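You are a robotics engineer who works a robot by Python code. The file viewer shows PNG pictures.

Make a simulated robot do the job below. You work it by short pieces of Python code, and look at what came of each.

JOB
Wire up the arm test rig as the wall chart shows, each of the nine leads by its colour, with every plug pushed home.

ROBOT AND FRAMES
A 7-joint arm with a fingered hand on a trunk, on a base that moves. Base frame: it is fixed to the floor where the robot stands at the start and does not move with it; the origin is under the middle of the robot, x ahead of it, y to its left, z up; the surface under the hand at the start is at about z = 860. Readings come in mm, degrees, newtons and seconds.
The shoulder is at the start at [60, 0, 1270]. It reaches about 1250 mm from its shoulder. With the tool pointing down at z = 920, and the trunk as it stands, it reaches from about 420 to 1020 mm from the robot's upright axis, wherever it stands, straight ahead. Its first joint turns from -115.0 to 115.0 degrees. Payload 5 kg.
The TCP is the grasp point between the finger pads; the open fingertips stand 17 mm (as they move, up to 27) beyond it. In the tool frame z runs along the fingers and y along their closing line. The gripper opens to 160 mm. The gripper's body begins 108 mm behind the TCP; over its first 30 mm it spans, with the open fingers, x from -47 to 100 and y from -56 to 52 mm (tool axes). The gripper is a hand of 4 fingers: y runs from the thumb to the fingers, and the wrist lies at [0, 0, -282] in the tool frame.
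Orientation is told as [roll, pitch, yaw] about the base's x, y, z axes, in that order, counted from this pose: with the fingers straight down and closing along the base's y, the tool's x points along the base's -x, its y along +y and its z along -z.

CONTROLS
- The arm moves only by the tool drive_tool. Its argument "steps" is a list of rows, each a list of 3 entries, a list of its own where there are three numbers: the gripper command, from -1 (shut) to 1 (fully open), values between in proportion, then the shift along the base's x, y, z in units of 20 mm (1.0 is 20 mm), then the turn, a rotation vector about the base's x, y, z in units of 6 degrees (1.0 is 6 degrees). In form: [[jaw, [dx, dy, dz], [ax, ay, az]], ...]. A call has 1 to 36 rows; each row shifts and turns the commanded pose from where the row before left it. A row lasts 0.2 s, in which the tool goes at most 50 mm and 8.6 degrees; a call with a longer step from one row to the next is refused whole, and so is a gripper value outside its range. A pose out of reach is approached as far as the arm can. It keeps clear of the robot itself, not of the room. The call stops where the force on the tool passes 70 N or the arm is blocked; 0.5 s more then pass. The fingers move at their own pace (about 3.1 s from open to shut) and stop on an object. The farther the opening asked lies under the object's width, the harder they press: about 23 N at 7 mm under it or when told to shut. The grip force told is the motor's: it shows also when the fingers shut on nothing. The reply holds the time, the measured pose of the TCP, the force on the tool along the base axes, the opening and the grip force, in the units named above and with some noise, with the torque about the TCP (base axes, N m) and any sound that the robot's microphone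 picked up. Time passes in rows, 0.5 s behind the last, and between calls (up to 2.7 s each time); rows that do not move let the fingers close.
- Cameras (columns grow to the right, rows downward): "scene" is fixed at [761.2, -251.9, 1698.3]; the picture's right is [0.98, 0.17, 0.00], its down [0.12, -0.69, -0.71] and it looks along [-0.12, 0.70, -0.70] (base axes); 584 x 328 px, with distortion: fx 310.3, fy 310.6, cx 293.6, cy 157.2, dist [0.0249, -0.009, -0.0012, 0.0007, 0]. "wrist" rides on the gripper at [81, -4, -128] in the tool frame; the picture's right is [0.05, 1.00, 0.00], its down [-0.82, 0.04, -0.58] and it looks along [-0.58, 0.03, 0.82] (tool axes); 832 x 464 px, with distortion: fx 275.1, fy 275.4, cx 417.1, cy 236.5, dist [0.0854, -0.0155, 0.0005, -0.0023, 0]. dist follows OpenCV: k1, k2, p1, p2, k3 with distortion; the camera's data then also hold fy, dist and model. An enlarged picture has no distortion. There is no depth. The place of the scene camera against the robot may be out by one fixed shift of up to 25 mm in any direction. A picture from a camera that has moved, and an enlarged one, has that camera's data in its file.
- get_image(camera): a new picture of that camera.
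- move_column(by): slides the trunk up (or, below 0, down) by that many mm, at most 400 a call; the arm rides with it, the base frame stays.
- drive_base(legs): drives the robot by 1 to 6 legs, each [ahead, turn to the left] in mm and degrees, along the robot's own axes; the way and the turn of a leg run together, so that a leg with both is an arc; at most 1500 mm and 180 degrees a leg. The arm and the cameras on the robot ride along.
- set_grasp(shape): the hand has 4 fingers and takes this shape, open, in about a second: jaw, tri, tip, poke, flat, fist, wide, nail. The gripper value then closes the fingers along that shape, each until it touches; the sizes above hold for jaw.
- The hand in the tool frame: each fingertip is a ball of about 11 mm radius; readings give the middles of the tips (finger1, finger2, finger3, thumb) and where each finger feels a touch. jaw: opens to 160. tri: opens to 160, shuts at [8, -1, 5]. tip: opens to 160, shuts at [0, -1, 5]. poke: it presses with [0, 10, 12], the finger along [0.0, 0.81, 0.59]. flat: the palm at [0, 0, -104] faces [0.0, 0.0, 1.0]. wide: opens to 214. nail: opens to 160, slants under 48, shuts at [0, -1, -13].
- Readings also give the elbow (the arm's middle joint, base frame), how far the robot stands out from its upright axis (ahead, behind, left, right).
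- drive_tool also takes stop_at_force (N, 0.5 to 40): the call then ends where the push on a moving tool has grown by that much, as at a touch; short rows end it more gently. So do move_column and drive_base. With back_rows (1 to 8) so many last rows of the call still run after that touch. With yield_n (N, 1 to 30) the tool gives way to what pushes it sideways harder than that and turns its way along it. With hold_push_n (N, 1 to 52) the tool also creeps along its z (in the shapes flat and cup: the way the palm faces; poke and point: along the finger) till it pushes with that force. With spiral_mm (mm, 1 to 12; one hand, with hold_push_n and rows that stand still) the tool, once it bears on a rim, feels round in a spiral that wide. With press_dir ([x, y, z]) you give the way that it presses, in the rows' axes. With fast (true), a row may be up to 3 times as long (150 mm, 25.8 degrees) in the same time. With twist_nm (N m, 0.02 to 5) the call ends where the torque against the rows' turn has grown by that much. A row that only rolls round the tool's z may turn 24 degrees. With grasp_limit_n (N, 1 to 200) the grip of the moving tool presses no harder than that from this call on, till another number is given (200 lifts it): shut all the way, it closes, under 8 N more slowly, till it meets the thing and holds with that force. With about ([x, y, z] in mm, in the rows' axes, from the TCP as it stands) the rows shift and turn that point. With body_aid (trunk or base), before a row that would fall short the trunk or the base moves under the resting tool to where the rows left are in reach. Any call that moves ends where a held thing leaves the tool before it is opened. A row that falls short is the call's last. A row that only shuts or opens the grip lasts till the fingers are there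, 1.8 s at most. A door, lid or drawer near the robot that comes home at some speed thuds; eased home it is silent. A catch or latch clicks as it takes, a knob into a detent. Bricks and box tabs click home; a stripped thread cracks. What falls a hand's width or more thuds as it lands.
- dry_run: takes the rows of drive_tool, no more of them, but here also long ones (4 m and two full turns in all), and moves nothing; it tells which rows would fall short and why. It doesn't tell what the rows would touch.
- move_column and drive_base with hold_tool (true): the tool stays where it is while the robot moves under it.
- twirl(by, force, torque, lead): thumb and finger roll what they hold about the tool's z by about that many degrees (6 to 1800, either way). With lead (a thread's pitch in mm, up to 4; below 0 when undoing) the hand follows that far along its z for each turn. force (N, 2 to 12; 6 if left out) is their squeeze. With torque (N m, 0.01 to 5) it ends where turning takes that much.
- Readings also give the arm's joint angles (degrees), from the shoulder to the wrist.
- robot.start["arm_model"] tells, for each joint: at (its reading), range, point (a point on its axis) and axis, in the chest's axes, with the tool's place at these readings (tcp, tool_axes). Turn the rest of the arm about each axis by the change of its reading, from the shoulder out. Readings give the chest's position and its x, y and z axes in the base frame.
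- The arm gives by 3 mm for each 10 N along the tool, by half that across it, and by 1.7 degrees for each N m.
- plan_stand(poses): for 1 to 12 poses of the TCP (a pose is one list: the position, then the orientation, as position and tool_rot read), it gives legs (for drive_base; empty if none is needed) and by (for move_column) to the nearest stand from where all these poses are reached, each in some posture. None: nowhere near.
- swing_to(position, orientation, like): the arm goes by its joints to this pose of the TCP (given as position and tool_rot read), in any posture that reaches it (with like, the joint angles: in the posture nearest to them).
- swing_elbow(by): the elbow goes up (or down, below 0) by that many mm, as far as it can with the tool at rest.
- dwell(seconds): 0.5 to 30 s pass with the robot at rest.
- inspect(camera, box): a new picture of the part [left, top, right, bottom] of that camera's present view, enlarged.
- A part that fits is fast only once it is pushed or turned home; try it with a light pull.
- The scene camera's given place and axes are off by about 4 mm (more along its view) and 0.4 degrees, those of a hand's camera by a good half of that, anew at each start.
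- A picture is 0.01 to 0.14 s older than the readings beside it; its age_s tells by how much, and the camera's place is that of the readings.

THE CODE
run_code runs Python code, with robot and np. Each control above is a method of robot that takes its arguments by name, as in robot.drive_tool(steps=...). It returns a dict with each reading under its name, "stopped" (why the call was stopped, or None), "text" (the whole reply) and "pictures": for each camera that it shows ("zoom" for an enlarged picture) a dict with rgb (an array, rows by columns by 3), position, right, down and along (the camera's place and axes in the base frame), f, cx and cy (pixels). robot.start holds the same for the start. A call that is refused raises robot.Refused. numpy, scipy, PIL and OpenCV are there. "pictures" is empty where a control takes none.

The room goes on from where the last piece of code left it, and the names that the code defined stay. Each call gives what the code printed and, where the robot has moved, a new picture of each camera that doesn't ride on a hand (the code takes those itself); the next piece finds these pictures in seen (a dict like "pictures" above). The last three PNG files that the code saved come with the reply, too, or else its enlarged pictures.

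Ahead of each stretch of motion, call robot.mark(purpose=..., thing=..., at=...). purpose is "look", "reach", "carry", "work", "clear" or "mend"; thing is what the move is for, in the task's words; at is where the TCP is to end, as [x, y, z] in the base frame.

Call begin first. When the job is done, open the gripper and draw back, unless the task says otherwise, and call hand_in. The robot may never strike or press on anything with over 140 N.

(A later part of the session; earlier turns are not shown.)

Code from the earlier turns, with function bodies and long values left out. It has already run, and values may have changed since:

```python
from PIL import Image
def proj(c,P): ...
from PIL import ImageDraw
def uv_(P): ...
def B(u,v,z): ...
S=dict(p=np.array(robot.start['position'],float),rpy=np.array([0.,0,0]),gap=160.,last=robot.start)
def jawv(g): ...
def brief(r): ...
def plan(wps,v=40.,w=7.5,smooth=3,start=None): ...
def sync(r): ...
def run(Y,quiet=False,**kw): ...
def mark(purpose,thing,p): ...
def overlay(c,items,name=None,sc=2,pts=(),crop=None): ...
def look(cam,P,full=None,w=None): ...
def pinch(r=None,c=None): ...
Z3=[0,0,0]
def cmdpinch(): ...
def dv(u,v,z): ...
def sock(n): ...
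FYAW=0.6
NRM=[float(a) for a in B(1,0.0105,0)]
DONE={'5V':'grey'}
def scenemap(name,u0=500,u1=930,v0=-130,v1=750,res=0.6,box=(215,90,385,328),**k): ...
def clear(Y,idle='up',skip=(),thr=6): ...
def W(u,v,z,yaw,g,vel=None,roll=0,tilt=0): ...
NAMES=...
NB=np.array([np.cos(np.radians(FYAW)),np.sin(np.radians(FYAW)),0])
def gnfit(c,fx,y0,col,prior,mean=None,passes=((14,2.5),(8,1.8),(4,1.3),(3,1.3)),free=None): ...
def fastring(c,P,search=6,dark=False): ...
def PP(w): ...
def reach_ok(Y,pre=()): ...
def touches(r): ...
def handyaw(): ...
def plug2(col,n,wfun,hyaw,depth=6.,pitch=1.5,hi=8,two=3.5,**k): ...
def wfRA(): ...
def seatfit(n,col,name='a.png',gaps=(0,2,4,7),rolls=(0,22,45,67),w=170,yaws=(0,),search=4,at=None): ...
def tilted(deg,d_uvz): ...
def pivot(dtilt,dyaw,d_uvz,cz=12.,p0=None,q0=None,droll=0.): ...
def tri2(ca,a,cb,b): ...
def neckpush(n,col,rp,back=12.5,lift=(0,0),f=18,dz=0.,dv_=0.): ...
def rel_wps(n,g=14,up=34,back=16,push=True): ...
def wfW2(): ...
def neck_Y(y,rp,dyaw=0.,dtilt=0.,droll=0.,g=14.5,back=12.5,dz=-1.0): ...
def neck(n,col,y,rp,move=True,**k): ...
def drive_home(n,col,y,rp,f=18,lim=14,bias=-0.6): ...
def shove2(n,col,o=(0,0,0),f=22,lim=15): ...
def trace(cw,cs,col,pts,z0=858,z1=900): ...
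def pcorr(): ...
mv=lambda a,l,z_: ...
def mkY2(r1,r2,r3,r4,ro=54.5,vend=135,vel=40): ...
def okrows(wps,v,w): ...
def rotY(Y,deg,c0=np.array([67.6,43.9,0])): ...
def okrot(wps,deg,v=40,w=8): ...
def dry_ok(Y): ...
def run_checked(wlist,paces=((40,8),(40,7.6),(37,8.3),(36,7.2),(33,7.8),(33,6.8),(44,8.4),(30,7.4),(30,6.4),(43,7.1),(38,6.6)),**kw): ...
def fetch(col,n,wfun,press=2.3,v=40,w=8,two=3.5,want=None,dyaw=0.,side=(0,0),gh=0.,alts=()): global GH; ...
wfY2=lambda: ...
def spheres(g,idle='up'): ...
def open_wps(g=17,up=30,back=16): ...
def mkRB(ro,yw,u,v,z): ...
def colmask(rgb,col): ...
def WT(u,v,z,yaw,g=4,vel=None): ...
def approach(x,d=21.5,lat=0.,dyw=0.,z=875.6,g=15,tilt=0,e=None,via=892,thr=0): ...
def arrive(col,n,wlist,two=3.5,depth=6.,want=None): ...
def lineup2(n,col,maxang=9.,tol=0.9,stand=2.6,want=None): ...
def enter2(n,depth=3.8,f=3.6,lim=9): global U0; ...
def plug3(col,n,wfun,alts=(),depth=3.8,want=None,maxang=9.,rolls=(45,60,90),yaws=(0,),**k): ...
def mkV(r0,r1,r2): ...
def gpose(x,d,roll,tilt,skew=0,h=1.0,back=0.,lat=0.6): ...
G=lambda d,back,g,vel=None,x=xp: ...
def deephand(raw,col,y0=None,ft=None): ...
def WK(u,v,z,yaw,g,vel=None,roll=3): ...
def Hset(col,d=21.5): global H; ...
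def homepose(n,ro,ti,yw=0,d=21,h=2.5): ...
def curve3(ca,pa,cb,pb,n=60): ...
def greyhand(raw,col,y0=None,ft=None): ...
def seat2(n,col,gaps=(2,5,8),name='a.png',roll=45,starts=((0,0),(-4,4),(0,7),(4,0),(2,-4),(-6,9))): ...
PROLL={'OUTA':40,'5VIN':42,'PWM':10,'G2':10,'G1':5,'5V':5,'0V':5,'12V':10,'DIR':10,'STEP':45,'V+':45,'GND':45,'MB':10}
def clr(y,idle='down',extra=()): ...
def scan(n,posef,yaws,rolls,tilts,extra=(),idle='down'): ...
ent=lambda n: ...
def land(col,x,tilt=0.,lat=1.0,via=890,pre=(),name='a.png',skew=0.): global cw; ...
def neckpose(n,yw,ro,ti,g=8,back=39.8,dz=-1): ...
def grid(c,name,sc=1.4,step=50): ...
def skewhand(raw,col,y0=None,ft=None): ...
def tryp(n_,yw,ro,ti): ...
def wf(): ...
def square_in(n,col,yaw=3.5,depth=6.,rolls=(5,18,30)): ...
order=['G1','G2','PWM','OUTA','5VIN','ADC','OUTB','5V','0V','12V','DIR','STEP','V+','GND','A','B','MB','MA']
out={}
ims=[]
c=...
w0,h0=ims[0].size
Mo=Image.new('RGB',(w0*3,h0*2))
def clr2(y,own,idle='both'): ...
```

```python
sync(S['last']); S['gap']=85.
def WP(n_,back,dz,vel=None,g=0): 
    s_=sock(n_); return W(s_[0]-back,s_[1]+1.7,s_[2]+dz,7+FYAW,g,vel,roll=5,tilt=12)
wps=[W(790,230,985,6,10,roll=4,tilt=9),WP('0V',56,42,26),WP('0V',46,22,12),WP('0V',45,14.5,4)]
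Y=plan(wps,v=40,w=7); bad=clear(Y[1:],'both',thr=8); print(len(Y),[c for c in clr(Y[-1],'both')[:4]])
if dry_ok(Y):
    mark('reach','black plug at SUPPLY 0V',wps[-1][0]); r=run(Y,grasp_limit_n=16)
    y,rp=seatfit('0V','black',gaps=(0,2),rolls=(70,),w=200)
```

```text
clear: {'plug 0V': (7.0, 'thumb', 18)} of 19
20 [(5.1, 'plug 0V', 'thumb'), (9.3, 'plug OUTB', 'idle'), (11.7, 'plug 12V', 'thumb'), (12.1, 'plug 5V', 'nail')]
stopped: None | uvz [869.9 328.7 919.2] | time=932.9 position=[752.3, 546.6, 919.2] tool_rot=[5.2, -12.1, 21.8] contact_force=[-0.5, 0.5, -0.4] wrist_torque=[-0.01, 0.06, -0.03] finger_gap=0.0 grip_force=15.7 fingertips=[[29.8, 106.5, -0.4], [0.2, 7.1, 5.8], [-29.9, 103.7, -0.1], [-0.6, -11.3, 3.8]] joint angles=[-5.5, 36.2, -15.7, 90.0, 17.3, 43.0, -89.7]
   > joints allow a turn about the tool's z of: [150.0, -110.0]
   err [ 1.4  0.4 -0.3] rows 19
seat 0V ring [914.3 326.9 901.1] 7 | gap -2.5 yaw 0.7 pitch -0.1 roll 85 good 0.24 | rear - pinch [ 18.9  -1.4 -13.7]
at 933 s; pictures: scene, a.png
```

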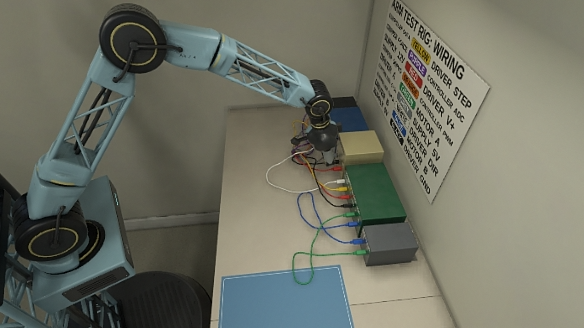

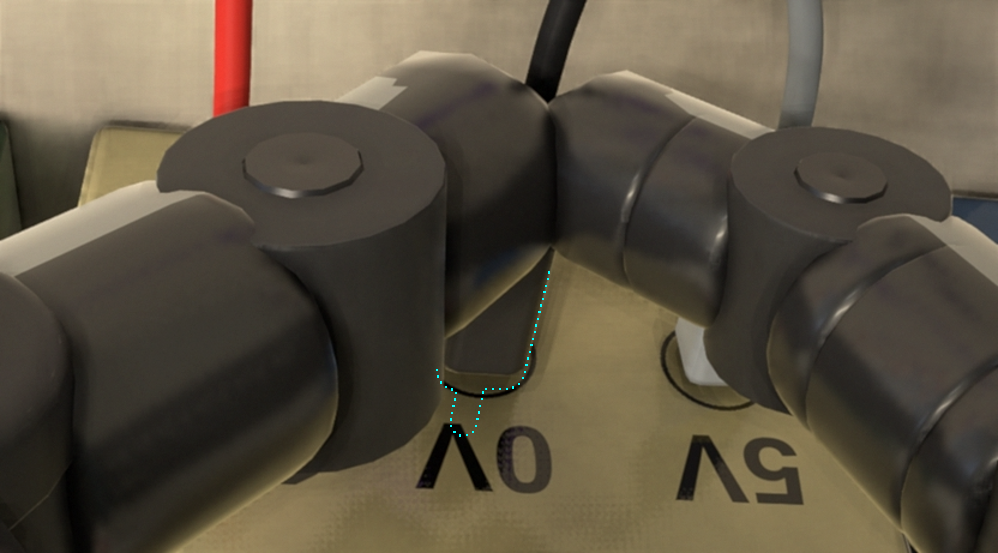

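```python
def standoff(n_):
    s_=sock(n_); col_=DONE[n_]; c=look('scene',s_+[-12,0,0],w=30); c['mask']=[]
    fx=lambda y:np.array([s_[0]-y[0],s_[1]+y[1],s_[2],FYAW,0,y[2]])
    res=[gnfit(c,fx,[g0,dv0,ro],col_,(5,5,25),passes=((14,3),(8,2),(5,1.5))) for g0 in (-1,1.5) for dv0 in (-2.5,0,2.5) for ro in (10,45,75)]
    y_,g_=max(res,key=lambda t:t[1]); print('%-5s %-7s stand-off %.1f side %.1f roll %.0f good %.2f'%(n_,col_,y_[0],y_[1],y_[2],g_)); return y_
def knuckle(n_,dz=-1.2,dv_=0.):
    p0=S['p'].copy(); q0=S['rpy'].copy(); mark('work',f'{DONE[n_]} plug, press flush at {NAMES[n_]}',p0+B(10,dv_,dz))
    r=run(plan([(p0+B(3.5,dv_,dz),q0,0,3.5),(p0+B(13.5,dv_,dz),q0,0,1.7)],smooth=1),stop_at_force=18,grasp_limit_n=18)
    print('force',uv_(r['contact_force']).round(1),'pinch',(pinch()-sock(n_)).round(1)); return r
c0=look('wrist',sock('0V')+[-5,0,0],w=90); overlay(c0,[],'b.png',1.0)
r=knuckle('0V')
c1=look('wrist',sock('0V')+[-5,0,0],w=90); overlay(c1,[],'a.png',1.0)
c=look('scene',sock('0V')+[-14,0,0],w=24); overlay(c,[],'c.png',1.6)
```

```text
Traceback (most recent call last):
  File "code450", line 11, in <module>
    r=knuckle('0V')
  File "code450", line 7, in knuckle
    p0=S['p'].copy(); q0=S['rpy'].copy(); mark('work',f'{DONE[n_]} plug, press flush at {NAMES[n_]}',p0+B(10,dv_,dz))
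                                                                                         ~~~~~^^^^
KeyError: '0V'
at 933 s; pictures: b.png
```

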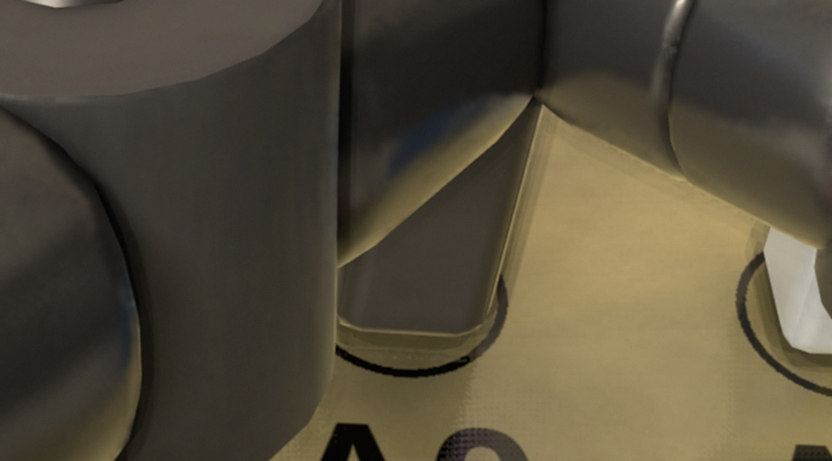

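```python
NAMES['0V']='SUPPLY 0V'; NAMES['5V']='SUPPLY 5V'
r=knuckle('0V')
c1=look('wrist',sock('0V')+[-5,0,0],w=90); overlay(c1,[],'a.png',1.0)
c=look('scene',sock('0V')+[-14,0,0],w=24); overlay(c,[],'c.png',1.6)
```

```text
stopped: None | uvz [880.7 328.8 919.4] | time=934.7 position=[762.7, 549.5, 919.4] tool_rot=[5.1, -11.9, 21.8] contact_force=[-4.7, -2.5, 4.7] wrist_torque=[-0.04, 0.05, -0.04] finger_gap=0.0 grip_force=17.9 fingertips=[[29.8, 93.8, 4.3], [0.5, 6.3, 6.6], [-30.2, 94.9, 4.7], [-0.6, -11.3, 3.8]] joint angles=[-4.9, 37.4, -15.5, 87.6, 17.2, 44.3, -89.6]
   > joints allow a turn about the tool's z of: [170.0, -110.0]
   err [-1.2 -0.3  1.1] rows 7
force [-5.2 -1.2  4.7] pinch [-32.7   1.7  14.4]
at 935 s; pictures: scene, a.png, c.png
```

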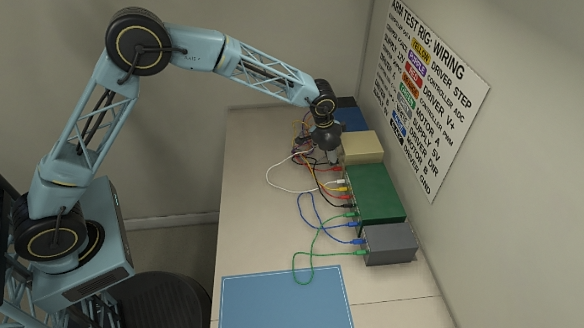

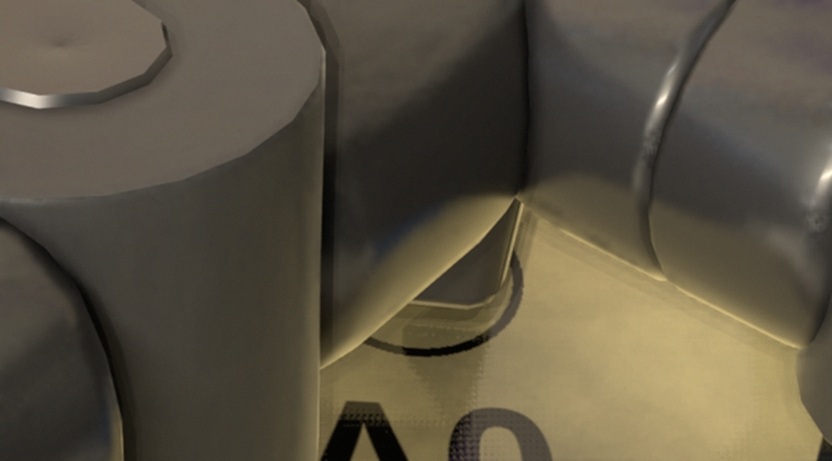

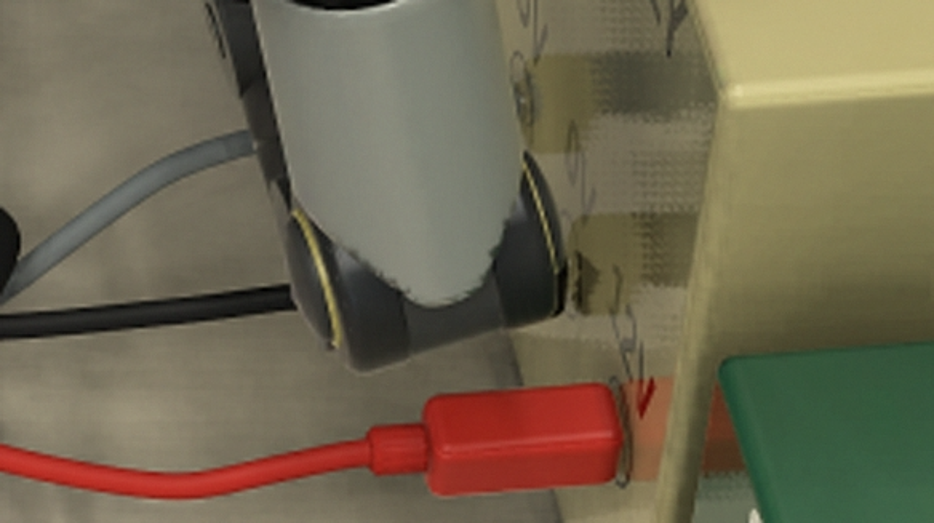

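```python
def WQ(n_,back,dz,g,vel=None): 
    s_=sock(n_); return W(s_[0]-back,s_[1]+1.2,s_[2]+dz,6+FYAW,g,vel,roll=4,tilt=18)
for n_ in ('0V','5V'):
    for b_,g in ((39,12),(33,5)): w=WQ(n_,b_,7.5,g); print(n_,clr2(np.r_[w[0],w[1],g],n_)[:3])
S['p']=np.array(S['last']['position'])+B(0.8,0,-1.4)
wps=[WQ('0V',38,13.5,0,4),WQ('0V',41,13,12,4),WQ('0V',40,7.5,12,3.5)]
mark('reach','black plug at SUPPLY 0V',wps[-1][0]); r=run(plan(wps,w=4,smooth=1),grasp_limit_n=18)
c=look('wrist',sock('0V')+[-14,0,0],w=200); overlay(c,[],'a.png',1.2,pts=[pinch(c=c),sock('0V')+[-36,0,0]])
f=fastring(c,sock('0V'),4,dark=True); print(f['P'].round(1),f['score'],(pinch(c=c)-f['P']).round(1),(pinch(c=c)-sock('0V')).round(1),(pinch()-sock('0V')).round(1))
```

```text
0V [(2.3, 'plug 12V', 'thumb'), (3.7, 'plug OUTB', 'idle'), (5.1, 'plug 5V', 'finger')]
0V [(2.6, 'controller', 'idle'), (2.6, 'plug 12V', 'thumb'), (3.7, 'plug OUTB', 'idle')]
5V [(2.3, 'plug 0V', 'thumb'), (4.4, 'plug ADC', 'idle'), (8.6, 'controller', 'idle')]
5V [(2.4, 'plug 0V', 'thumb'), (2.6, 'controller', 'idle'), (4.4, 'plug ADC', 'idle')]
stopped: None | uvz [873.2 328.8 913.1] | time=936.1 position=[755.5, 547.6, 913.1] tool_rot=[4.1, -17.9, 20.4] contact_force=[0.4, -0.4, 0.9] wrist_torque=[-0.01, 0.01, -0.02] finger_gap=12.6 grip_force=0.1 fingertips=[[29.9, 129.2, -18.9], [0.8, 16.9, 5.8], [-30.4, 123.0, -13.1], [0.1, -19.0, 4.4]] joint angles=[-8.7, 35.2, -18.2, 94.3, 17.5, 34.5, -88.4]
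   > joints allow a turn about the tool's z of: [120.0, -120.0]
   err [0.2 0.6 0.7] rows 5
[914.3 328.  901.5] 17.384249 [-39.9   0.2   7.9] [-39.9   0.6   9.2] [-39.6   1.7   8.2]
at 936 s; pictures: scene, a.png
```

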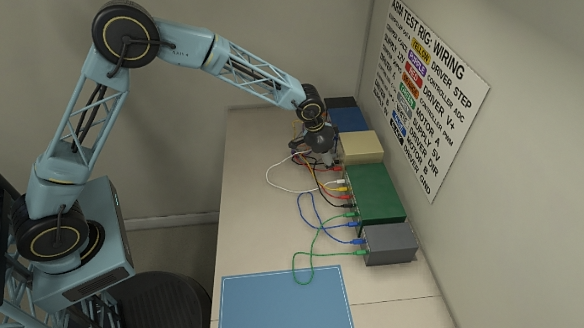

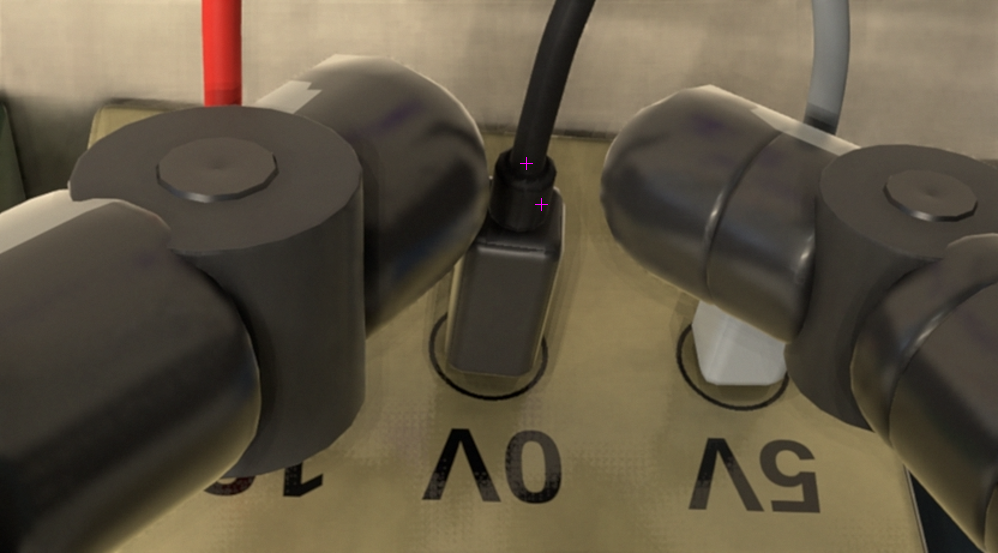

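```python
def neckpress(n_,o):
    mark('work',f'{DONE[n_]} plug, press flush at {NAMES[n_]}',S['p']+B(o[0]+4,o[1],o[2]))
    r=robot.drive_tool(steps=[[jawv(12),dv(*o),Z3],[-1,Z3,Z3],[-1,Z3,Z3]],grasp_limit_n=17); S['last']=r; S['gap']=0.; sync(r)
    print('shut',r['stopped'],r['finger_gap'],r['grip_force'],r['fingertips'],touches(r),uv_(r['contact_force']).round(1),(pinch()-sock(n_)).round(1))
    if r['stopped']: return r
    r=robot.drive_tool(steps=[[-1,dv(*(NB*1.9)),Z3]]*4,stop_at_force=17,grasp_limit_n=19); S['last']=r; sync(r); brief(r)
    print('force',uv_(r['contact_force']).round(1),'pinch',(pinch()-sock(n_)).round(1)); return r
r=neckpress('0V',(2.6,0.3,-1.8))
c1=look('wrist',sock('0V')+[-10,0,0],w=140); overlay(c1,[],'a.png',1.2)
c=look('scene',sock('0V')+[-14,0,0],w=24); overlay(c,[],'c.png',1.6)
```

```text
shut None 0.5 10.2 [[30.7, 115.1, -7.0], [0.0, 9.1, 6.2], [-30.2, 114.4, -7.7], [-0.2, -14.1, 4.1]] [None, None, None, [-9.0, -8.1, 7.1]] [-0.5 -1.4 -0.4] [-37.    1.4   5. ]
stopped: None | uvz [877.8 328.  909.9] | time=939.0 position=[760.1, 548.0, 909.9] tool_rot=[4.3, -17.4, 20.3] contact_force=[-14.8, -6.6, 0.0] wrist_torque=[0.01, 0.09, -0.17] finger_gap=0.7 grip_force=18.9 fingertips=[[29.6, 99.8, 2.0], [0.0, 9.1, 6.2], [-29.3, 94.5, 3.8], [-0.1, -13.2, 3.1]] joint angles=[-8.1, 36.0, -17.9, 93.2, 17.6, 35.3, -88.3]
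   > touch: [-, [-8.7, 4.7, 8.5], -, [-6.9, -6.4, 7.4]]
   > joints allow a turn about the tool's z of: [130.0, -120.0]
force [-16.   -2.5   0. ] pinch [-35.1   0.9   5. ]
at 939 s; pictures: scene, a.png, c.png
```

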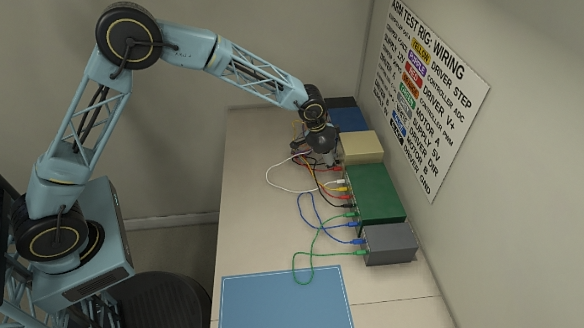

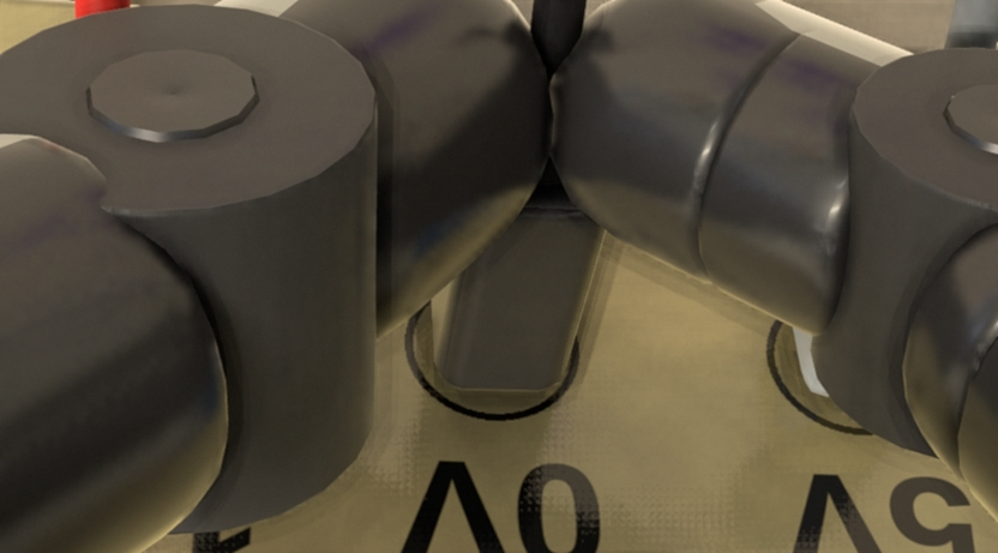

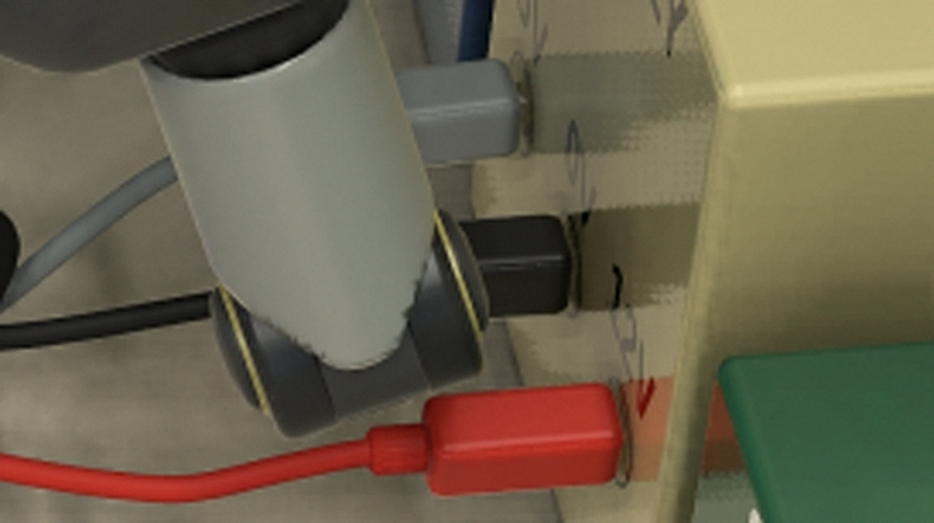

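```python
F=max(0,-uv_(S['last']['contact_force'])[0]); nb=np.array(NRM)
p0=np.array(S['last']['position'])+nb*(7.6-1.9); S['p']=p0; q0=S['rpy'].copy()
wa=[(p0-nb*6.2,q0,0,4),(p0-nb*6.6,q0,12),WQ('0V',44,14,12,6),WQ('0V',49,27,12,10)]
wb=[WQ('5V',49,27,12,18),WQ('5V',43,15,12,8),WQ('5V',40,7.0,12,4)]
Ya=plan(wa,w=4,smooth=1); Yb=plan(wb,w=4,smooth=2,start=(Ya[-1,:3],Ya[-1,3:6],12.))
print([clr2(y_,'0V')[0] for y_ in Ya[1:]]); print([clr(y_,'both')[0] for y_ in Yb[1:]])
mark('clear','black plug at SUPPLY 0V',Ya[-1,:3]); r=run(Ya,quiet=True); print(r['stopped'],uv_(r['contact_force']).round(1),touches(r),(pinch()-sock('0V')).round(1))
if not r['stopped']:
    e_=pinch()-cmdpinch(); print(e_.round(1)); S['p']=S['p']+B(*e_)*0.7
    mark('reach','grey plug at SUPPLY 5V',wb[-1][0]); r=run(plan(wb,w=4,smooth=2))
    c=look('wrist',sock('5V')+[-14,0,0],w=200); overlay(c,[],'a.png',1.2,pts=[pinch(c=c),sock('5V')+[-36,0,0]])
    f=fastring(c,sock('5V'),4,dark=True); print(f['P'].round(1),f['score'],(pinch(c=c)-f['P']).round(1),(pinch(c=c)-sock('5V')).round(1),(pinch()-sock('5V')).round(1))
    standoff('0V'); standoff('12V')
    c=look('scene',sock('0V')+[-14,0,0],w=24); overlay(c,[],'c.png',1.6)
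```

```text
[(1.1, 'plug OUTB', 'idle'), (1.1, 'plug OUTB', 'idle'), (0.2, 'plug 12V', 'thumb'), (3.0, 'plug 12V', 'thumb'), (6.2, 'plug 12V', 'thumb'), (11.4, 'plug 12V', 'thumb'), (16.4, 'plug 12V', 'nail')]
[(12.2, 'plug 0V', 'nail'), (12.3, 'plug 0V', 'nail'), (13.4, 'plug 0V', 'nail'), (9.2, 'plug 0V', 'nail'), (5.6, 'plug 5V', 'thumb'), (3.4, 'plug 5V', 'thumb'), (2.2, 'plug 0V', 'thumb')]
None [-0.5 -1.  -0.8] [None, None, None, None] [-47.8   2.1  27.2]
[1.2 0.9 0.2]
stopped: None | uvz [873.2 362.8 911.7] | time=943.1 position=[746.5, 580.4, 911.7] tool_rot=[4.2, -18.3, 20.9] contact_force=[0.4, -0.9, -0.5] wrist_torque=[0.04, -0.01, 0.02] finger_gap=10.7 grip_force=0.0 fingertips=[[29.8, 122.8, -12.8], [0.2, 15.0, 6.1], [-30.2, 124.7, -15.4], [-0.1, -17.9, 3.7]] joint angles=[-10.7, 36.1, -17.8, 92.7, 16.0, 34.5, -85.0]
   > joints allow a turn about the tool's z of: [100.0, -120.0]
   err [ 0.5  0.7 -0.2] rows 7
[914.  362.2 900.2] 15.042385 [-39.1   0.2   7.2] [-39.1   0.8   7.2] [-39.3   1.7   6.8]
0V    black   stand-off 0.5 side 0.4 roll 70 good 0.45
12V   red     stand-off 0.5 side -0.1 roll 17 good 0.56
at 943 s; pictures: scene, a.png, c.png
```

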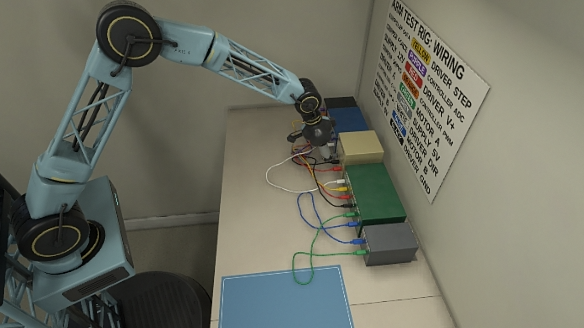

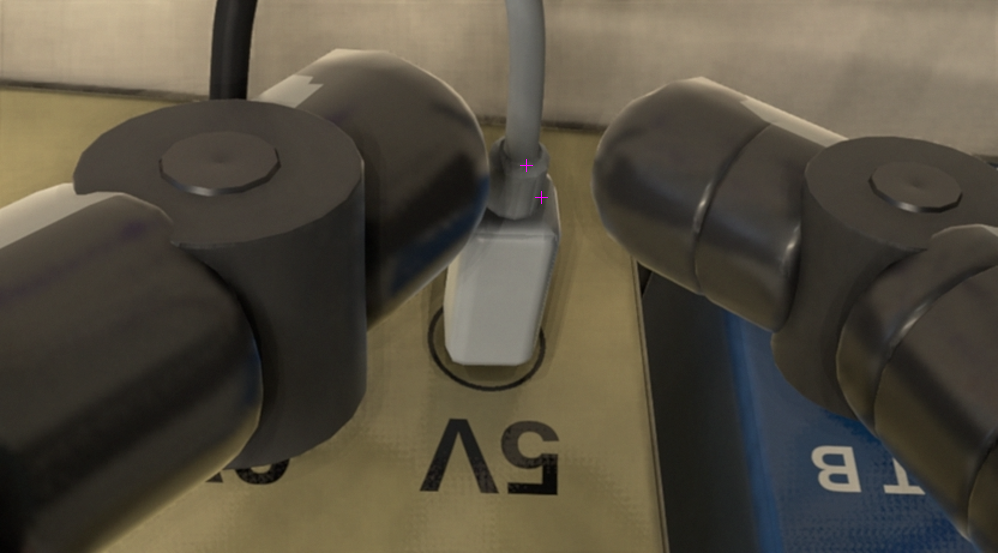

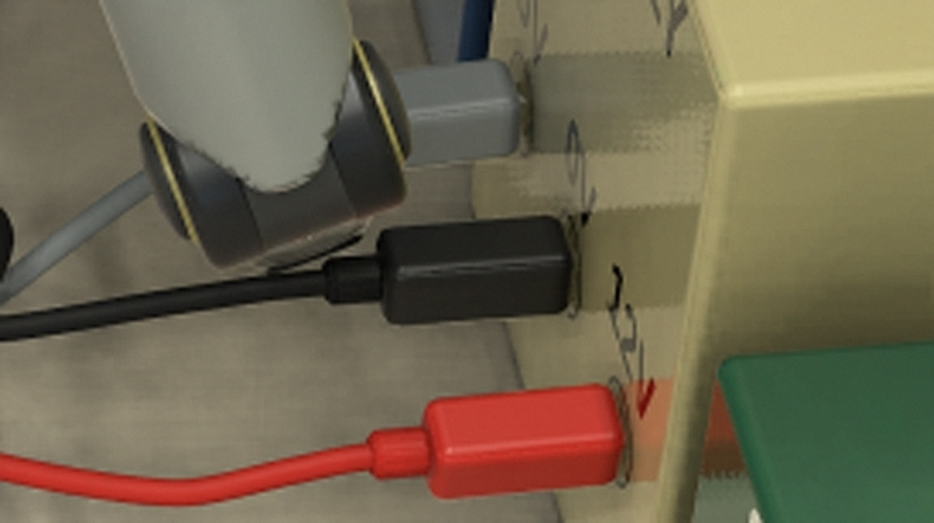

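```python
r=neckpress('5V',(2.0,0.1,-1.4))
c1=look('wrist',sock('5V')+[-10,0,0],w=140); overlay(c1,[],'a.png',1.2)
c=look('scene',sock('0V')+[-14,0,0],w=24); overlay(c,[],'c.png',1.6)
```

```text
shut None 0.0 10.6 [[29.7, 116.1, -7.9], [0.2, 5.1, 5.6], [-29.6, 117.8, -9.4], [-0.7, -13.7, 3.9]] [None, None, None, [-8.7, -8.1, 7.1]] [-1.4 -0.9  1.1] [-37.6   1.7   7.6]
stopped: None | uvz [876.1 362.1 913.9] | time=946.0 position=[749.5, 580.4, 913.9] tool_rot=[4.1, -17.9, 20.8] contact_force=[-12.0, -5.3, 0.1] wrist_torque=[-0.01, 0.12, -0.14] finger_gap=0.0 grip_force=19.7 fingertips=[[29.6, 101.6, 2.0], [0.1, 4.2, 6.1], [-29.8, 99.5, 3.3], [0.6, -11.8, 3.3]] joint angles=[-10.4, 36.7, -17.6, 91.6, 16.1, 35.3, -84.9]
   > touch: [-, [-4.7, 0.0, 12.4], -, [-5.0, -5.7, 6.2]]
   > joints allow a turn about the tool's z of: [110.0, -120.0]
force [-13.   -1.9   0.1] pinch [-36.4   0.9   9. ]
at 946 s; pictures: scene, a.png, c.png
```

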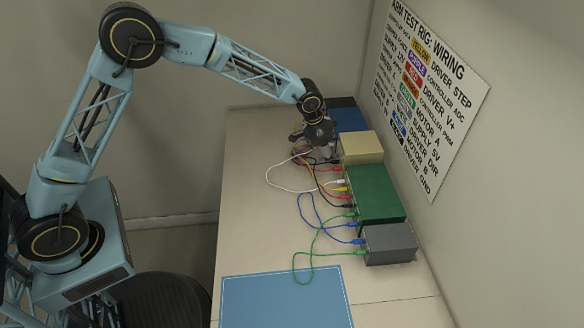

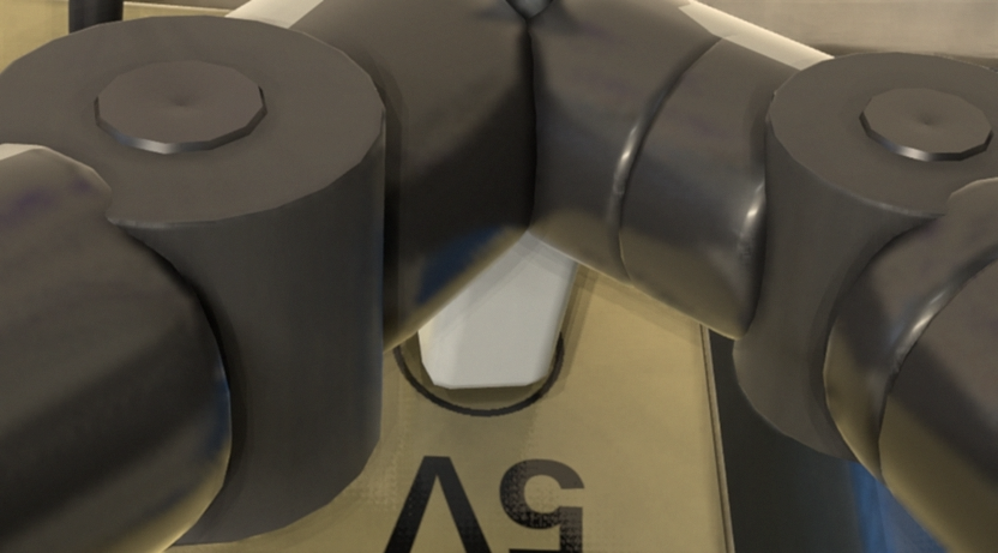

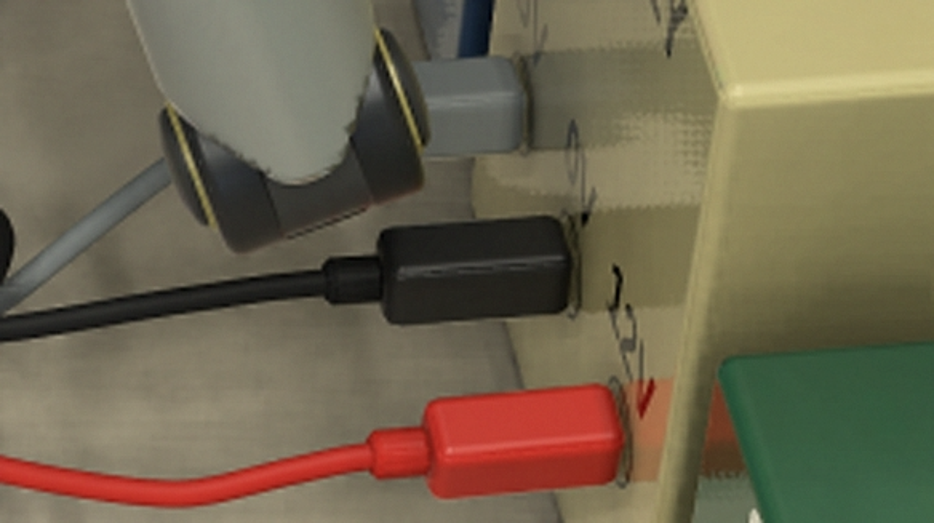

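```python
p0=np.array(S['last']['position'])+nb*5.4; S['p']=p0; q0=S['rpy'].copy()
wa=[(p0-nb*6.0,q0,0,4),(p0-nb*6.4,q0,12),WQ('5V',45,16,12,6),WQ('5V',54,36,12,12)]
wb=[W(820,370,985,6,30,25,roll=3,tilt=12),W(660,400,1035,6,90,roll=0,tilt=5)]
Ya=plan(wa,w=4,smooth=1); Yb=plan(wb,v=32,w=5,start=(Ya[-1,:3],Ya[-1,3:6],12.))
print([clr2(y_,'5V')[0] for y_ in Ya[1:]]); bad=clear(Yb[1:],'both',thr=12)
if reach_ok(np.vstack([Ya,Yb[1:]])):
    mark('clear','grey plug at SUPPLY 5V',Yb[-1,:3]); r=run(Ya,quiet=True); print(r['stopped'],uv_(r['contact_force']).round(1),touches(r),r['fingertips'])
    im=robot.get_image(camera='wrist')['pictures']['wrist']
    Image.fromarray(np.clip(np.asarray(im['rgb'])*1.2,0,255).astype(np.uint8)).resize((1248,696),Image.BICUBIC).save('b.png')
    if not r['stopped'] and all(t is None for t in touches(r)):
        r=run(Yb)
        im=robot.get_image(camera='wrist')['pictures']['wrist']
        Image.fromarray(np.clip(np.asarray(im['rgb'])*1.2,0,255).astype(np.uint8)).resize((1248,696),Image.BICUBIC).save('w.png')
        T=scenemap('m.png',u0=560,u1=960,v0=-130,v1=750,res=0.6,box=(235,85,400,310))
        for n_ in order: standoff(n_)
```

```text
[(4.4, 'controller', 'idle'), (5.5, 'plug ADC', 'idle'), (2.6, 'plug 0V', 'thumb'), (5.9, 'plug 0V', 'thumb'), (9.5, 'plug 0V', 'nail'), (16.3, 'plug 0V', 'nail'), (23.6, 'controller', 'idle')]
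clear: {} of 11
None [-0.5  0.2  0.1] [None, None, None, None] [[30.4, 125.0, -14.9], [-0.1, 16.9, 6.8], [-30.2, 122.7, -13.3], [0.1, -19.0, 3.6]]
stopped: None | uvz [ 657.5  397.6 1036.5] | time=951.3 position=[529.3, 557.0, 1036.5] tool_rot=[0.3, -5.8, 21.3] contact_force=[0.7, -0.1, 0.3] wrist_torque=[0.02, 0.01, 0.01] finger_gap=69.4 grip_force=0.0 fingertips=[[30.4, 125.0, -14.9], [0.4, 46.4, 6.4], [-30.2, 122.7, -13.3], [-0.3, -47.7, 4.1]] joint angles=[-27.2, 17.6, -21.6, 103.1, 4.9, 55.3, -66.7]
   > joints allow a turn about the tool's z of: [0.0, -110.0]
   err [-1.4 -2.8 -3.4] rows 11
G1    purple  stand-off 0.9 side -1.3 roll 37 good 0.50
G2    orange  stand-off 0.7 side -1.1 roll 61 good 0.56
PWM   orange  stand-off 0.9 side -0.7 roll 60 good 0.59
OUTA  yellow  stand-off 0.7 side -0.4 roll 41 good 0.54
5VIN  grey    stand-off 1.0 side -2.5 roll 44 good 0.14
ADC   purple  stand-off 0.8 side -1.1 roll 53 good 0.44
OUTB  white   stand-off 0.5 side -0.3 roll 36 good 0.36
5V    grey    stand-off 0.7 side 0.0 roll 74 good 0.20
0V    black   stand-off 0.5 side 0.3 roll 71 good 0.45
12V   red     stand-off 0.5 side -0.1 roll 17 good 0.57
DIR   white   stand-off 0.5 side 0.1 roll 53 good 0.35
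STEP  yellow  stand-off 0.7 side 0.3 roll 47 good 0.58
V+    red     stand-off 0.6 side 0.4 roll 39 good 0.54
GND   black   stand-off 0.3 side 0.3 roll 41 good 0.39
A     green   stand-off 0.5 side 0.0 roll 16 good 0.48
B     blue    stand-off 0.4 side -0.1 roll 9 good 0.56
MB    blue    stand-off 0.4 side 0.3 roll 45 good 0.57
MA    green   stand-off 0.4 side 0.2 roll 101 good 0.46
at 951 s; pictures: scene, b.png, w.png, m.png
```

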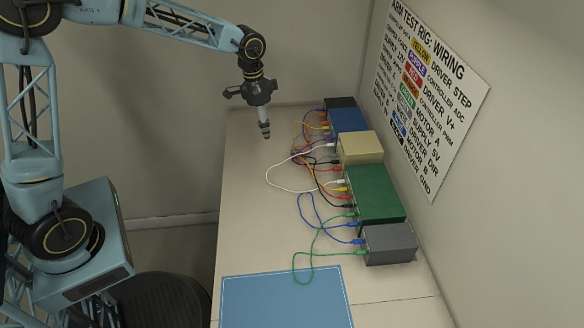

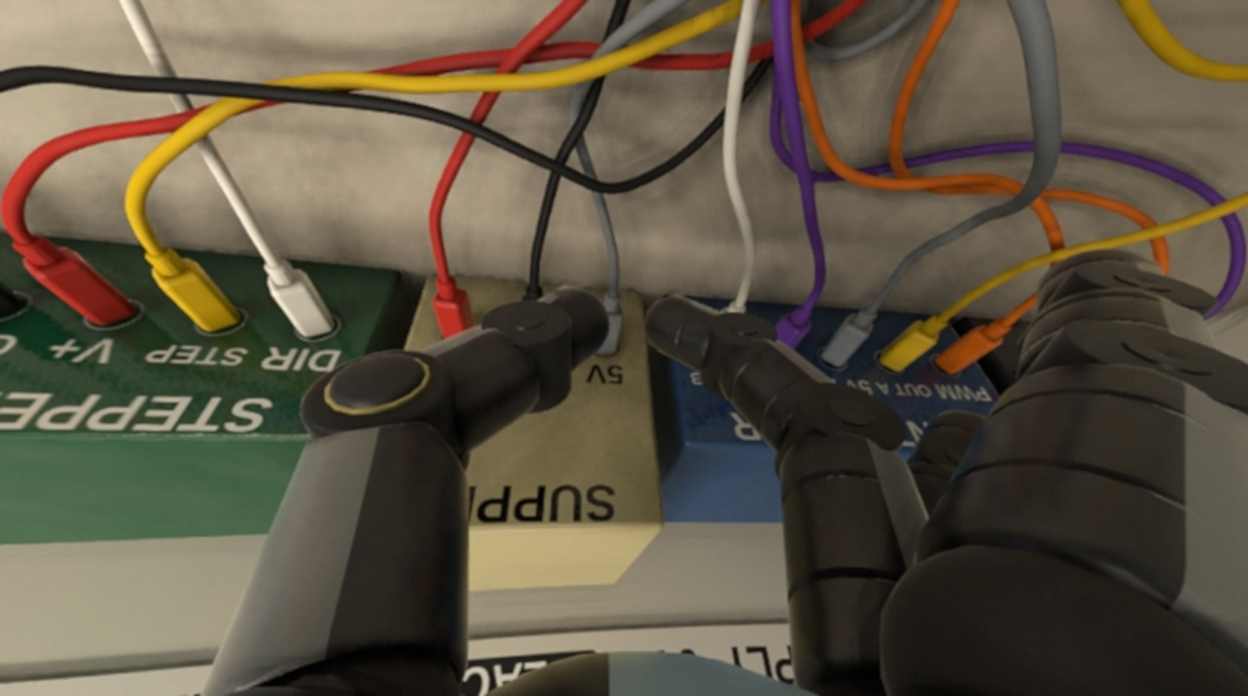

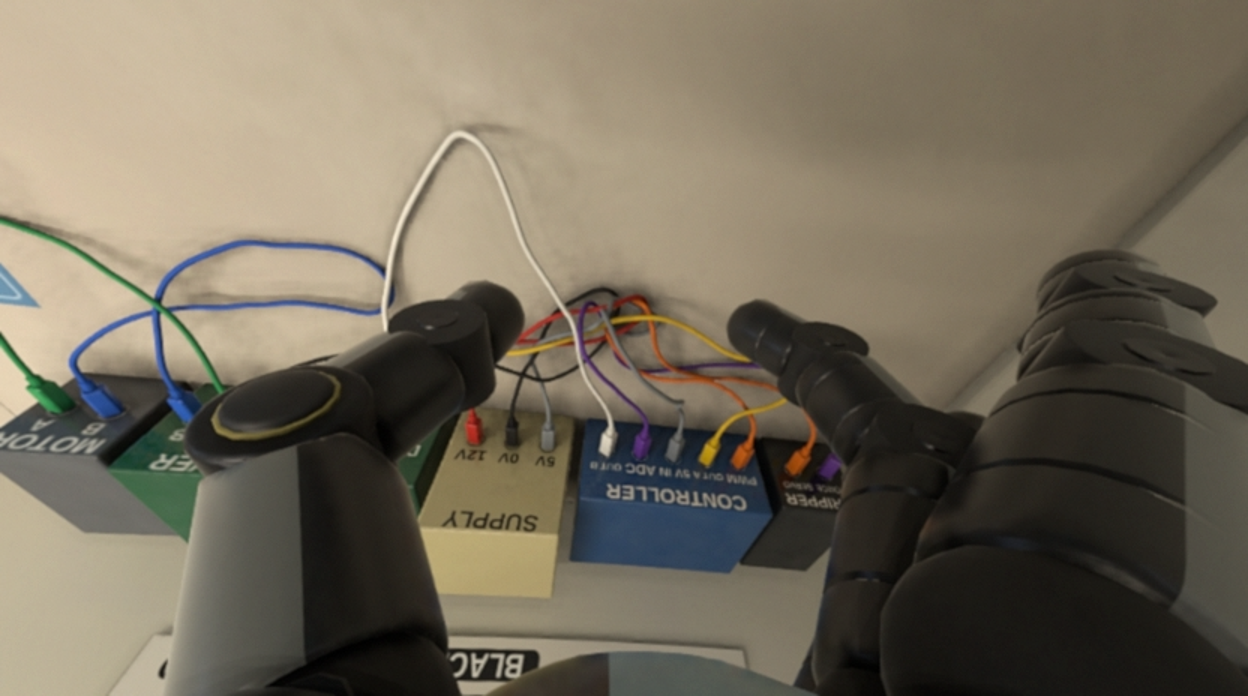

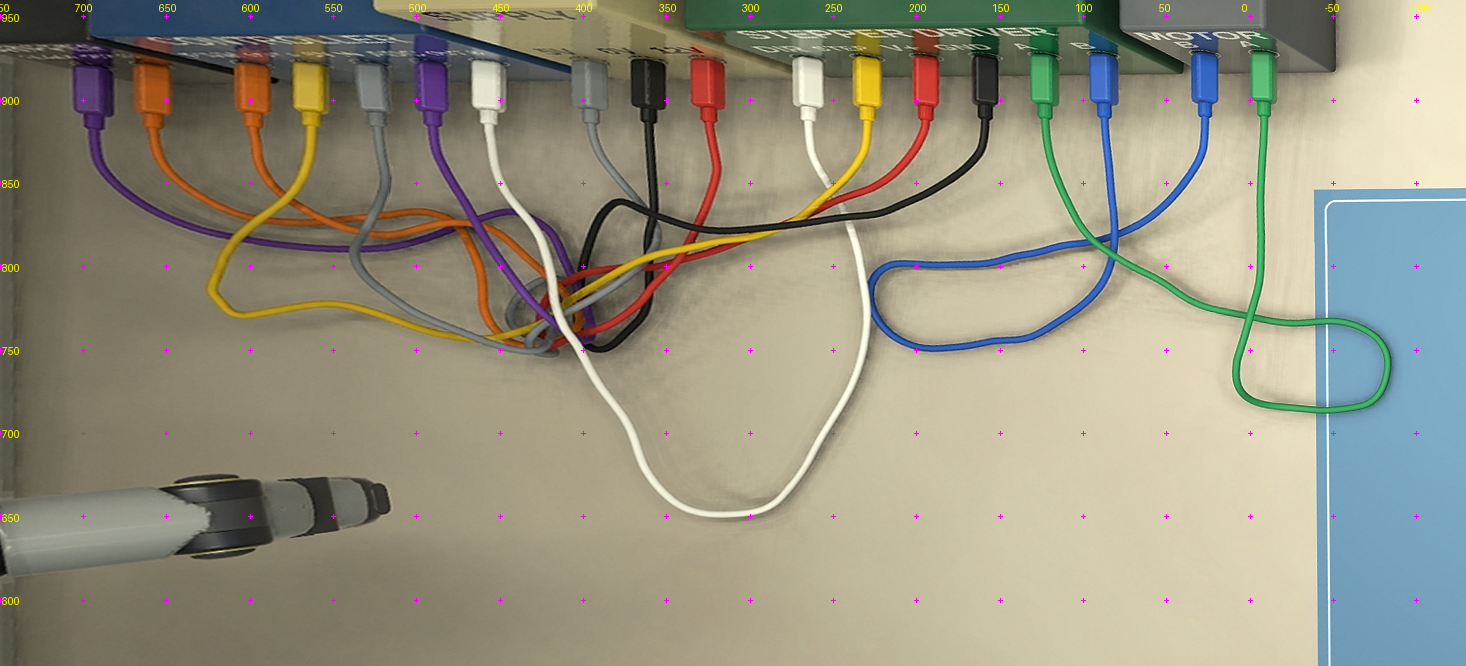

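```python
ims=[]
for n_ in ['5VIN','ADC','5V']:
    s_=sock(n_); acc=None
    for k in range(4):
        c=look('scene',s_+[-14,0,0],w=17); a_=np.asarray(c['rgb'],float); acc=a_ if acc is None else acc+a_
    c['rgb']=np.clip(acc/4*1.3,0,255).astype(np.uint8); c['mask']=[]
    I=Image.fromarray(c['rgb']); D=ImageDraw.Draw(I)
    for du in (-35.3,-27.3,0):
        for dv_ in (-14,14):
            u_,v_=proj(c,B(s_[0]+du,s_[1]+dv_,s_[2]))[0]; D.line([u_,v_-8,u_,v_+8],fill=(0,255,255))
    D.text((5,5),n_,fill=(255,255,0)); ims.append(I)
w0,h0=ims[0].size; Mo=Image.new('RGB',(w0*3,h0))
for i in range(3): Mo.paste(ims[i],(i*w0,0))
Mo.save('a.png')
c=look('wrist',sock('5VIN')+[-10,0,0],w=110); overlay(c,[],'b.png',1.5)
c=look('wrist',sock('G2')+[-10,10,0],w=110); overlay(c,[],'c.png',1.2)
```

```text
at 951 s; pictures: a.png, b.png, c.png
```

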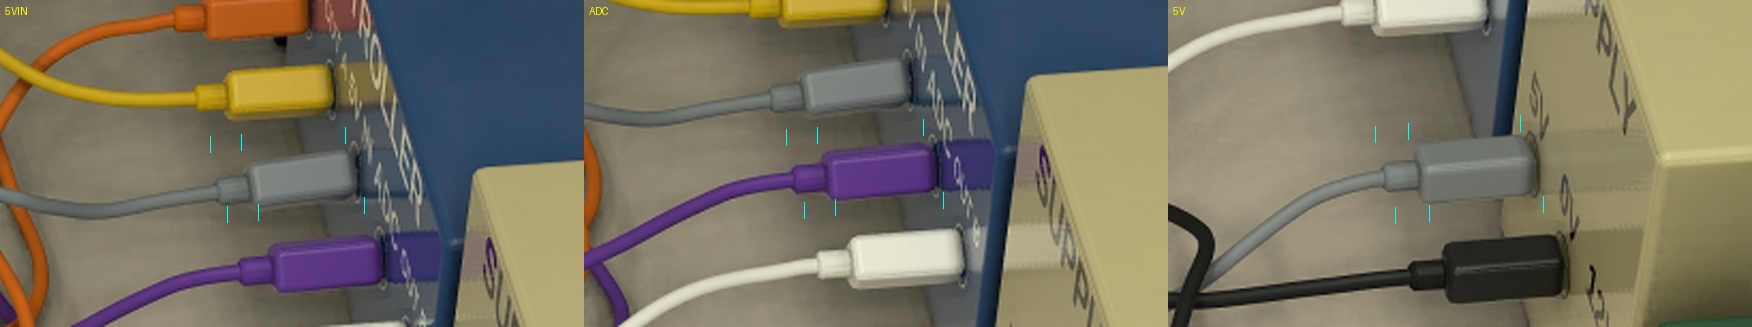

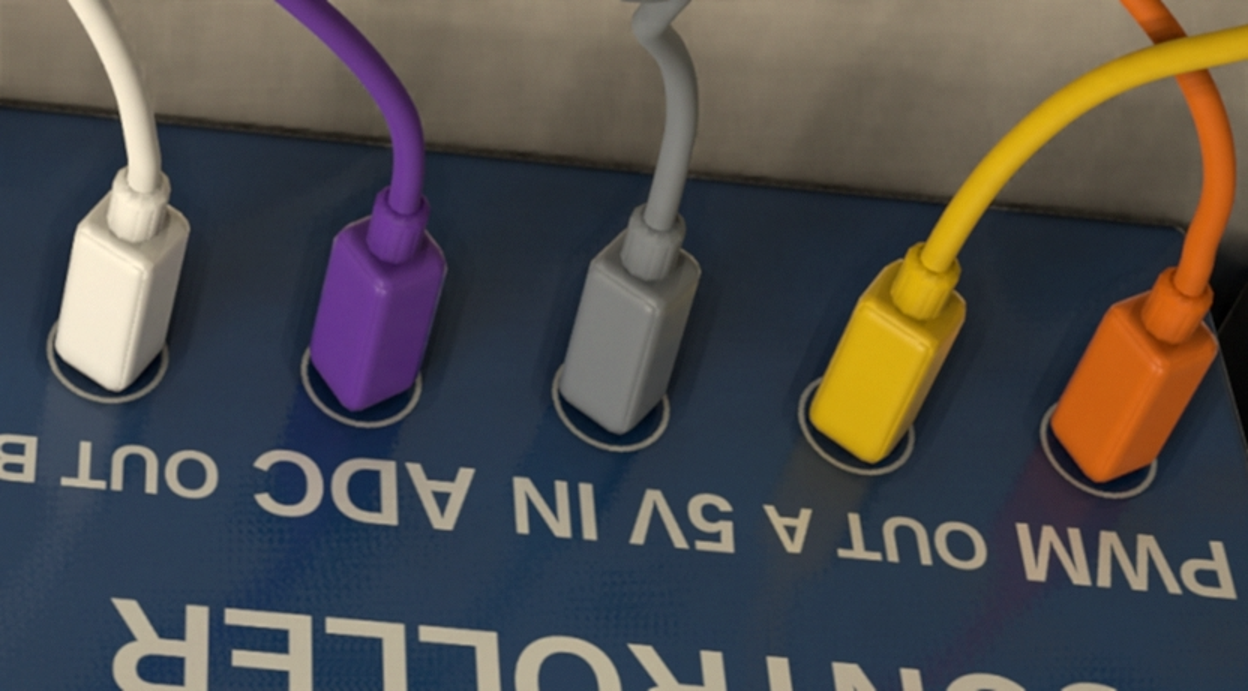

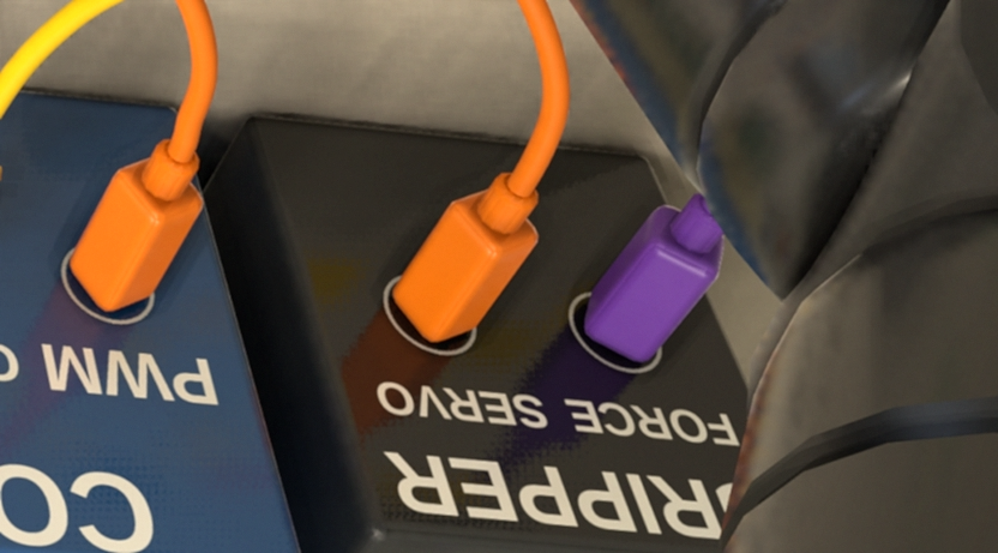

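```python
for n_ in ['OUTB','ADC','5VIN','OUTA','PWM','G2','5V','0V','12V']:
    s_=sock(n_); col_=DONE[n_]; o=[]
    for k in range(3):
        c=look('scene',s_+[-12,0,0],w=24); c['mask']=[]
        if col_=='grey': c['rgb']=np.clip((np.asarray(c['rgb'],float)-70)*2.2+70,0,255).astype(np.uint8)
        fx=lambda y:np.array([s_[0]-y[0],s_[1]+y[1],s_[2],FYAW+y[3],0,y[2]])
        res=[gnfit(c,fx,[g0,0,PROLL[n_],yw0],col_,(5,2,25,8),passes=((14,3),(8,2),(5,1.5))) for g0 in (-0.5,1.5) for yw0 in (0,5)]
        o.append(max(res,key=lambda t:t[1])[0])
    print('scene %-5s'%n_,np.array(o)[:,0].round(2),'lean',np.array(o)[:,3].round(1))
for n_ in ['OUTB','ADC','5VIN','OUTA','PWM']:
    seatfit(n_,DONE[n_],None,gaps=(0,1.5),rolls=(PROLL[n_],),yaws=(0,4),w=70,search=6)
```

```text
scene OUTB  [0.52 0.54 0.53] lean [-0.1 -0.2 -0.2]
scene ADC   [0.84 0.83 0.86] lean [2.4 2.4 2. ]
scene 5VIN  [1.64 1.56 1.63] lean [7.2 6.9 7.2]
scene OUTA  [0.47 0.49 0.5 ] lean [2.4 2.4 2.3]
scene PWM   [0.85 0.86 0.86] lean [1.2 1.1 1.1]
scene G2    [0.77 0.76 0.78] lean [1.3 1.4 1.4]
scene 5V    [0.67 0.67 0.68] lean [0.6 2.2 1.9]
scene 0V    [0.45 0.47 0.45] lean [0.1 0.1 0.1]
scene 12V   [0.49 0.5  0.49] lean [0.6 0.6 0.5]
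seat OUTB ring [913.4 419.3 900.8] 24 | gap -0.4 yaw -0.3 pitch 1.3 roll 35 good 0.54 | rear - pinch [ 227.1   21.5 -132.8]
seat ADC ring [913.  453.4 900.9] 31 | gap 0.6 yaw 1.3 pitch 1.1 roll 64 good 0.47 | rear - pinch [ 225.7   54.7 -132.6]
seat 5VIN ring [912.6 487.4 900.8] 29 | gap 0.9 yaw 2.4 pitch 2.7 roll 39 good 0.47 | rear - pinch [ 225.2   88.  -133.6]
seat OUTA ring [912.3 521.4 900.8] 29 | gap -0.1 yaw -0.4 pitch 0.9 roll 40 good 0.64 | rear - pinch [ 225.7  123.8 -132.5]
seat PWM ring [911.9 555.5 901. ] 30 | gap 0.1 yaw -0.1 pitch 1.2 roll 66 good 0.65 | rear - pinch [ 225.2  157.6 -132.5]
at 951 s; pictures: 2902_zoom.png, 2904_zoom.png, 2906_zoom.png
```

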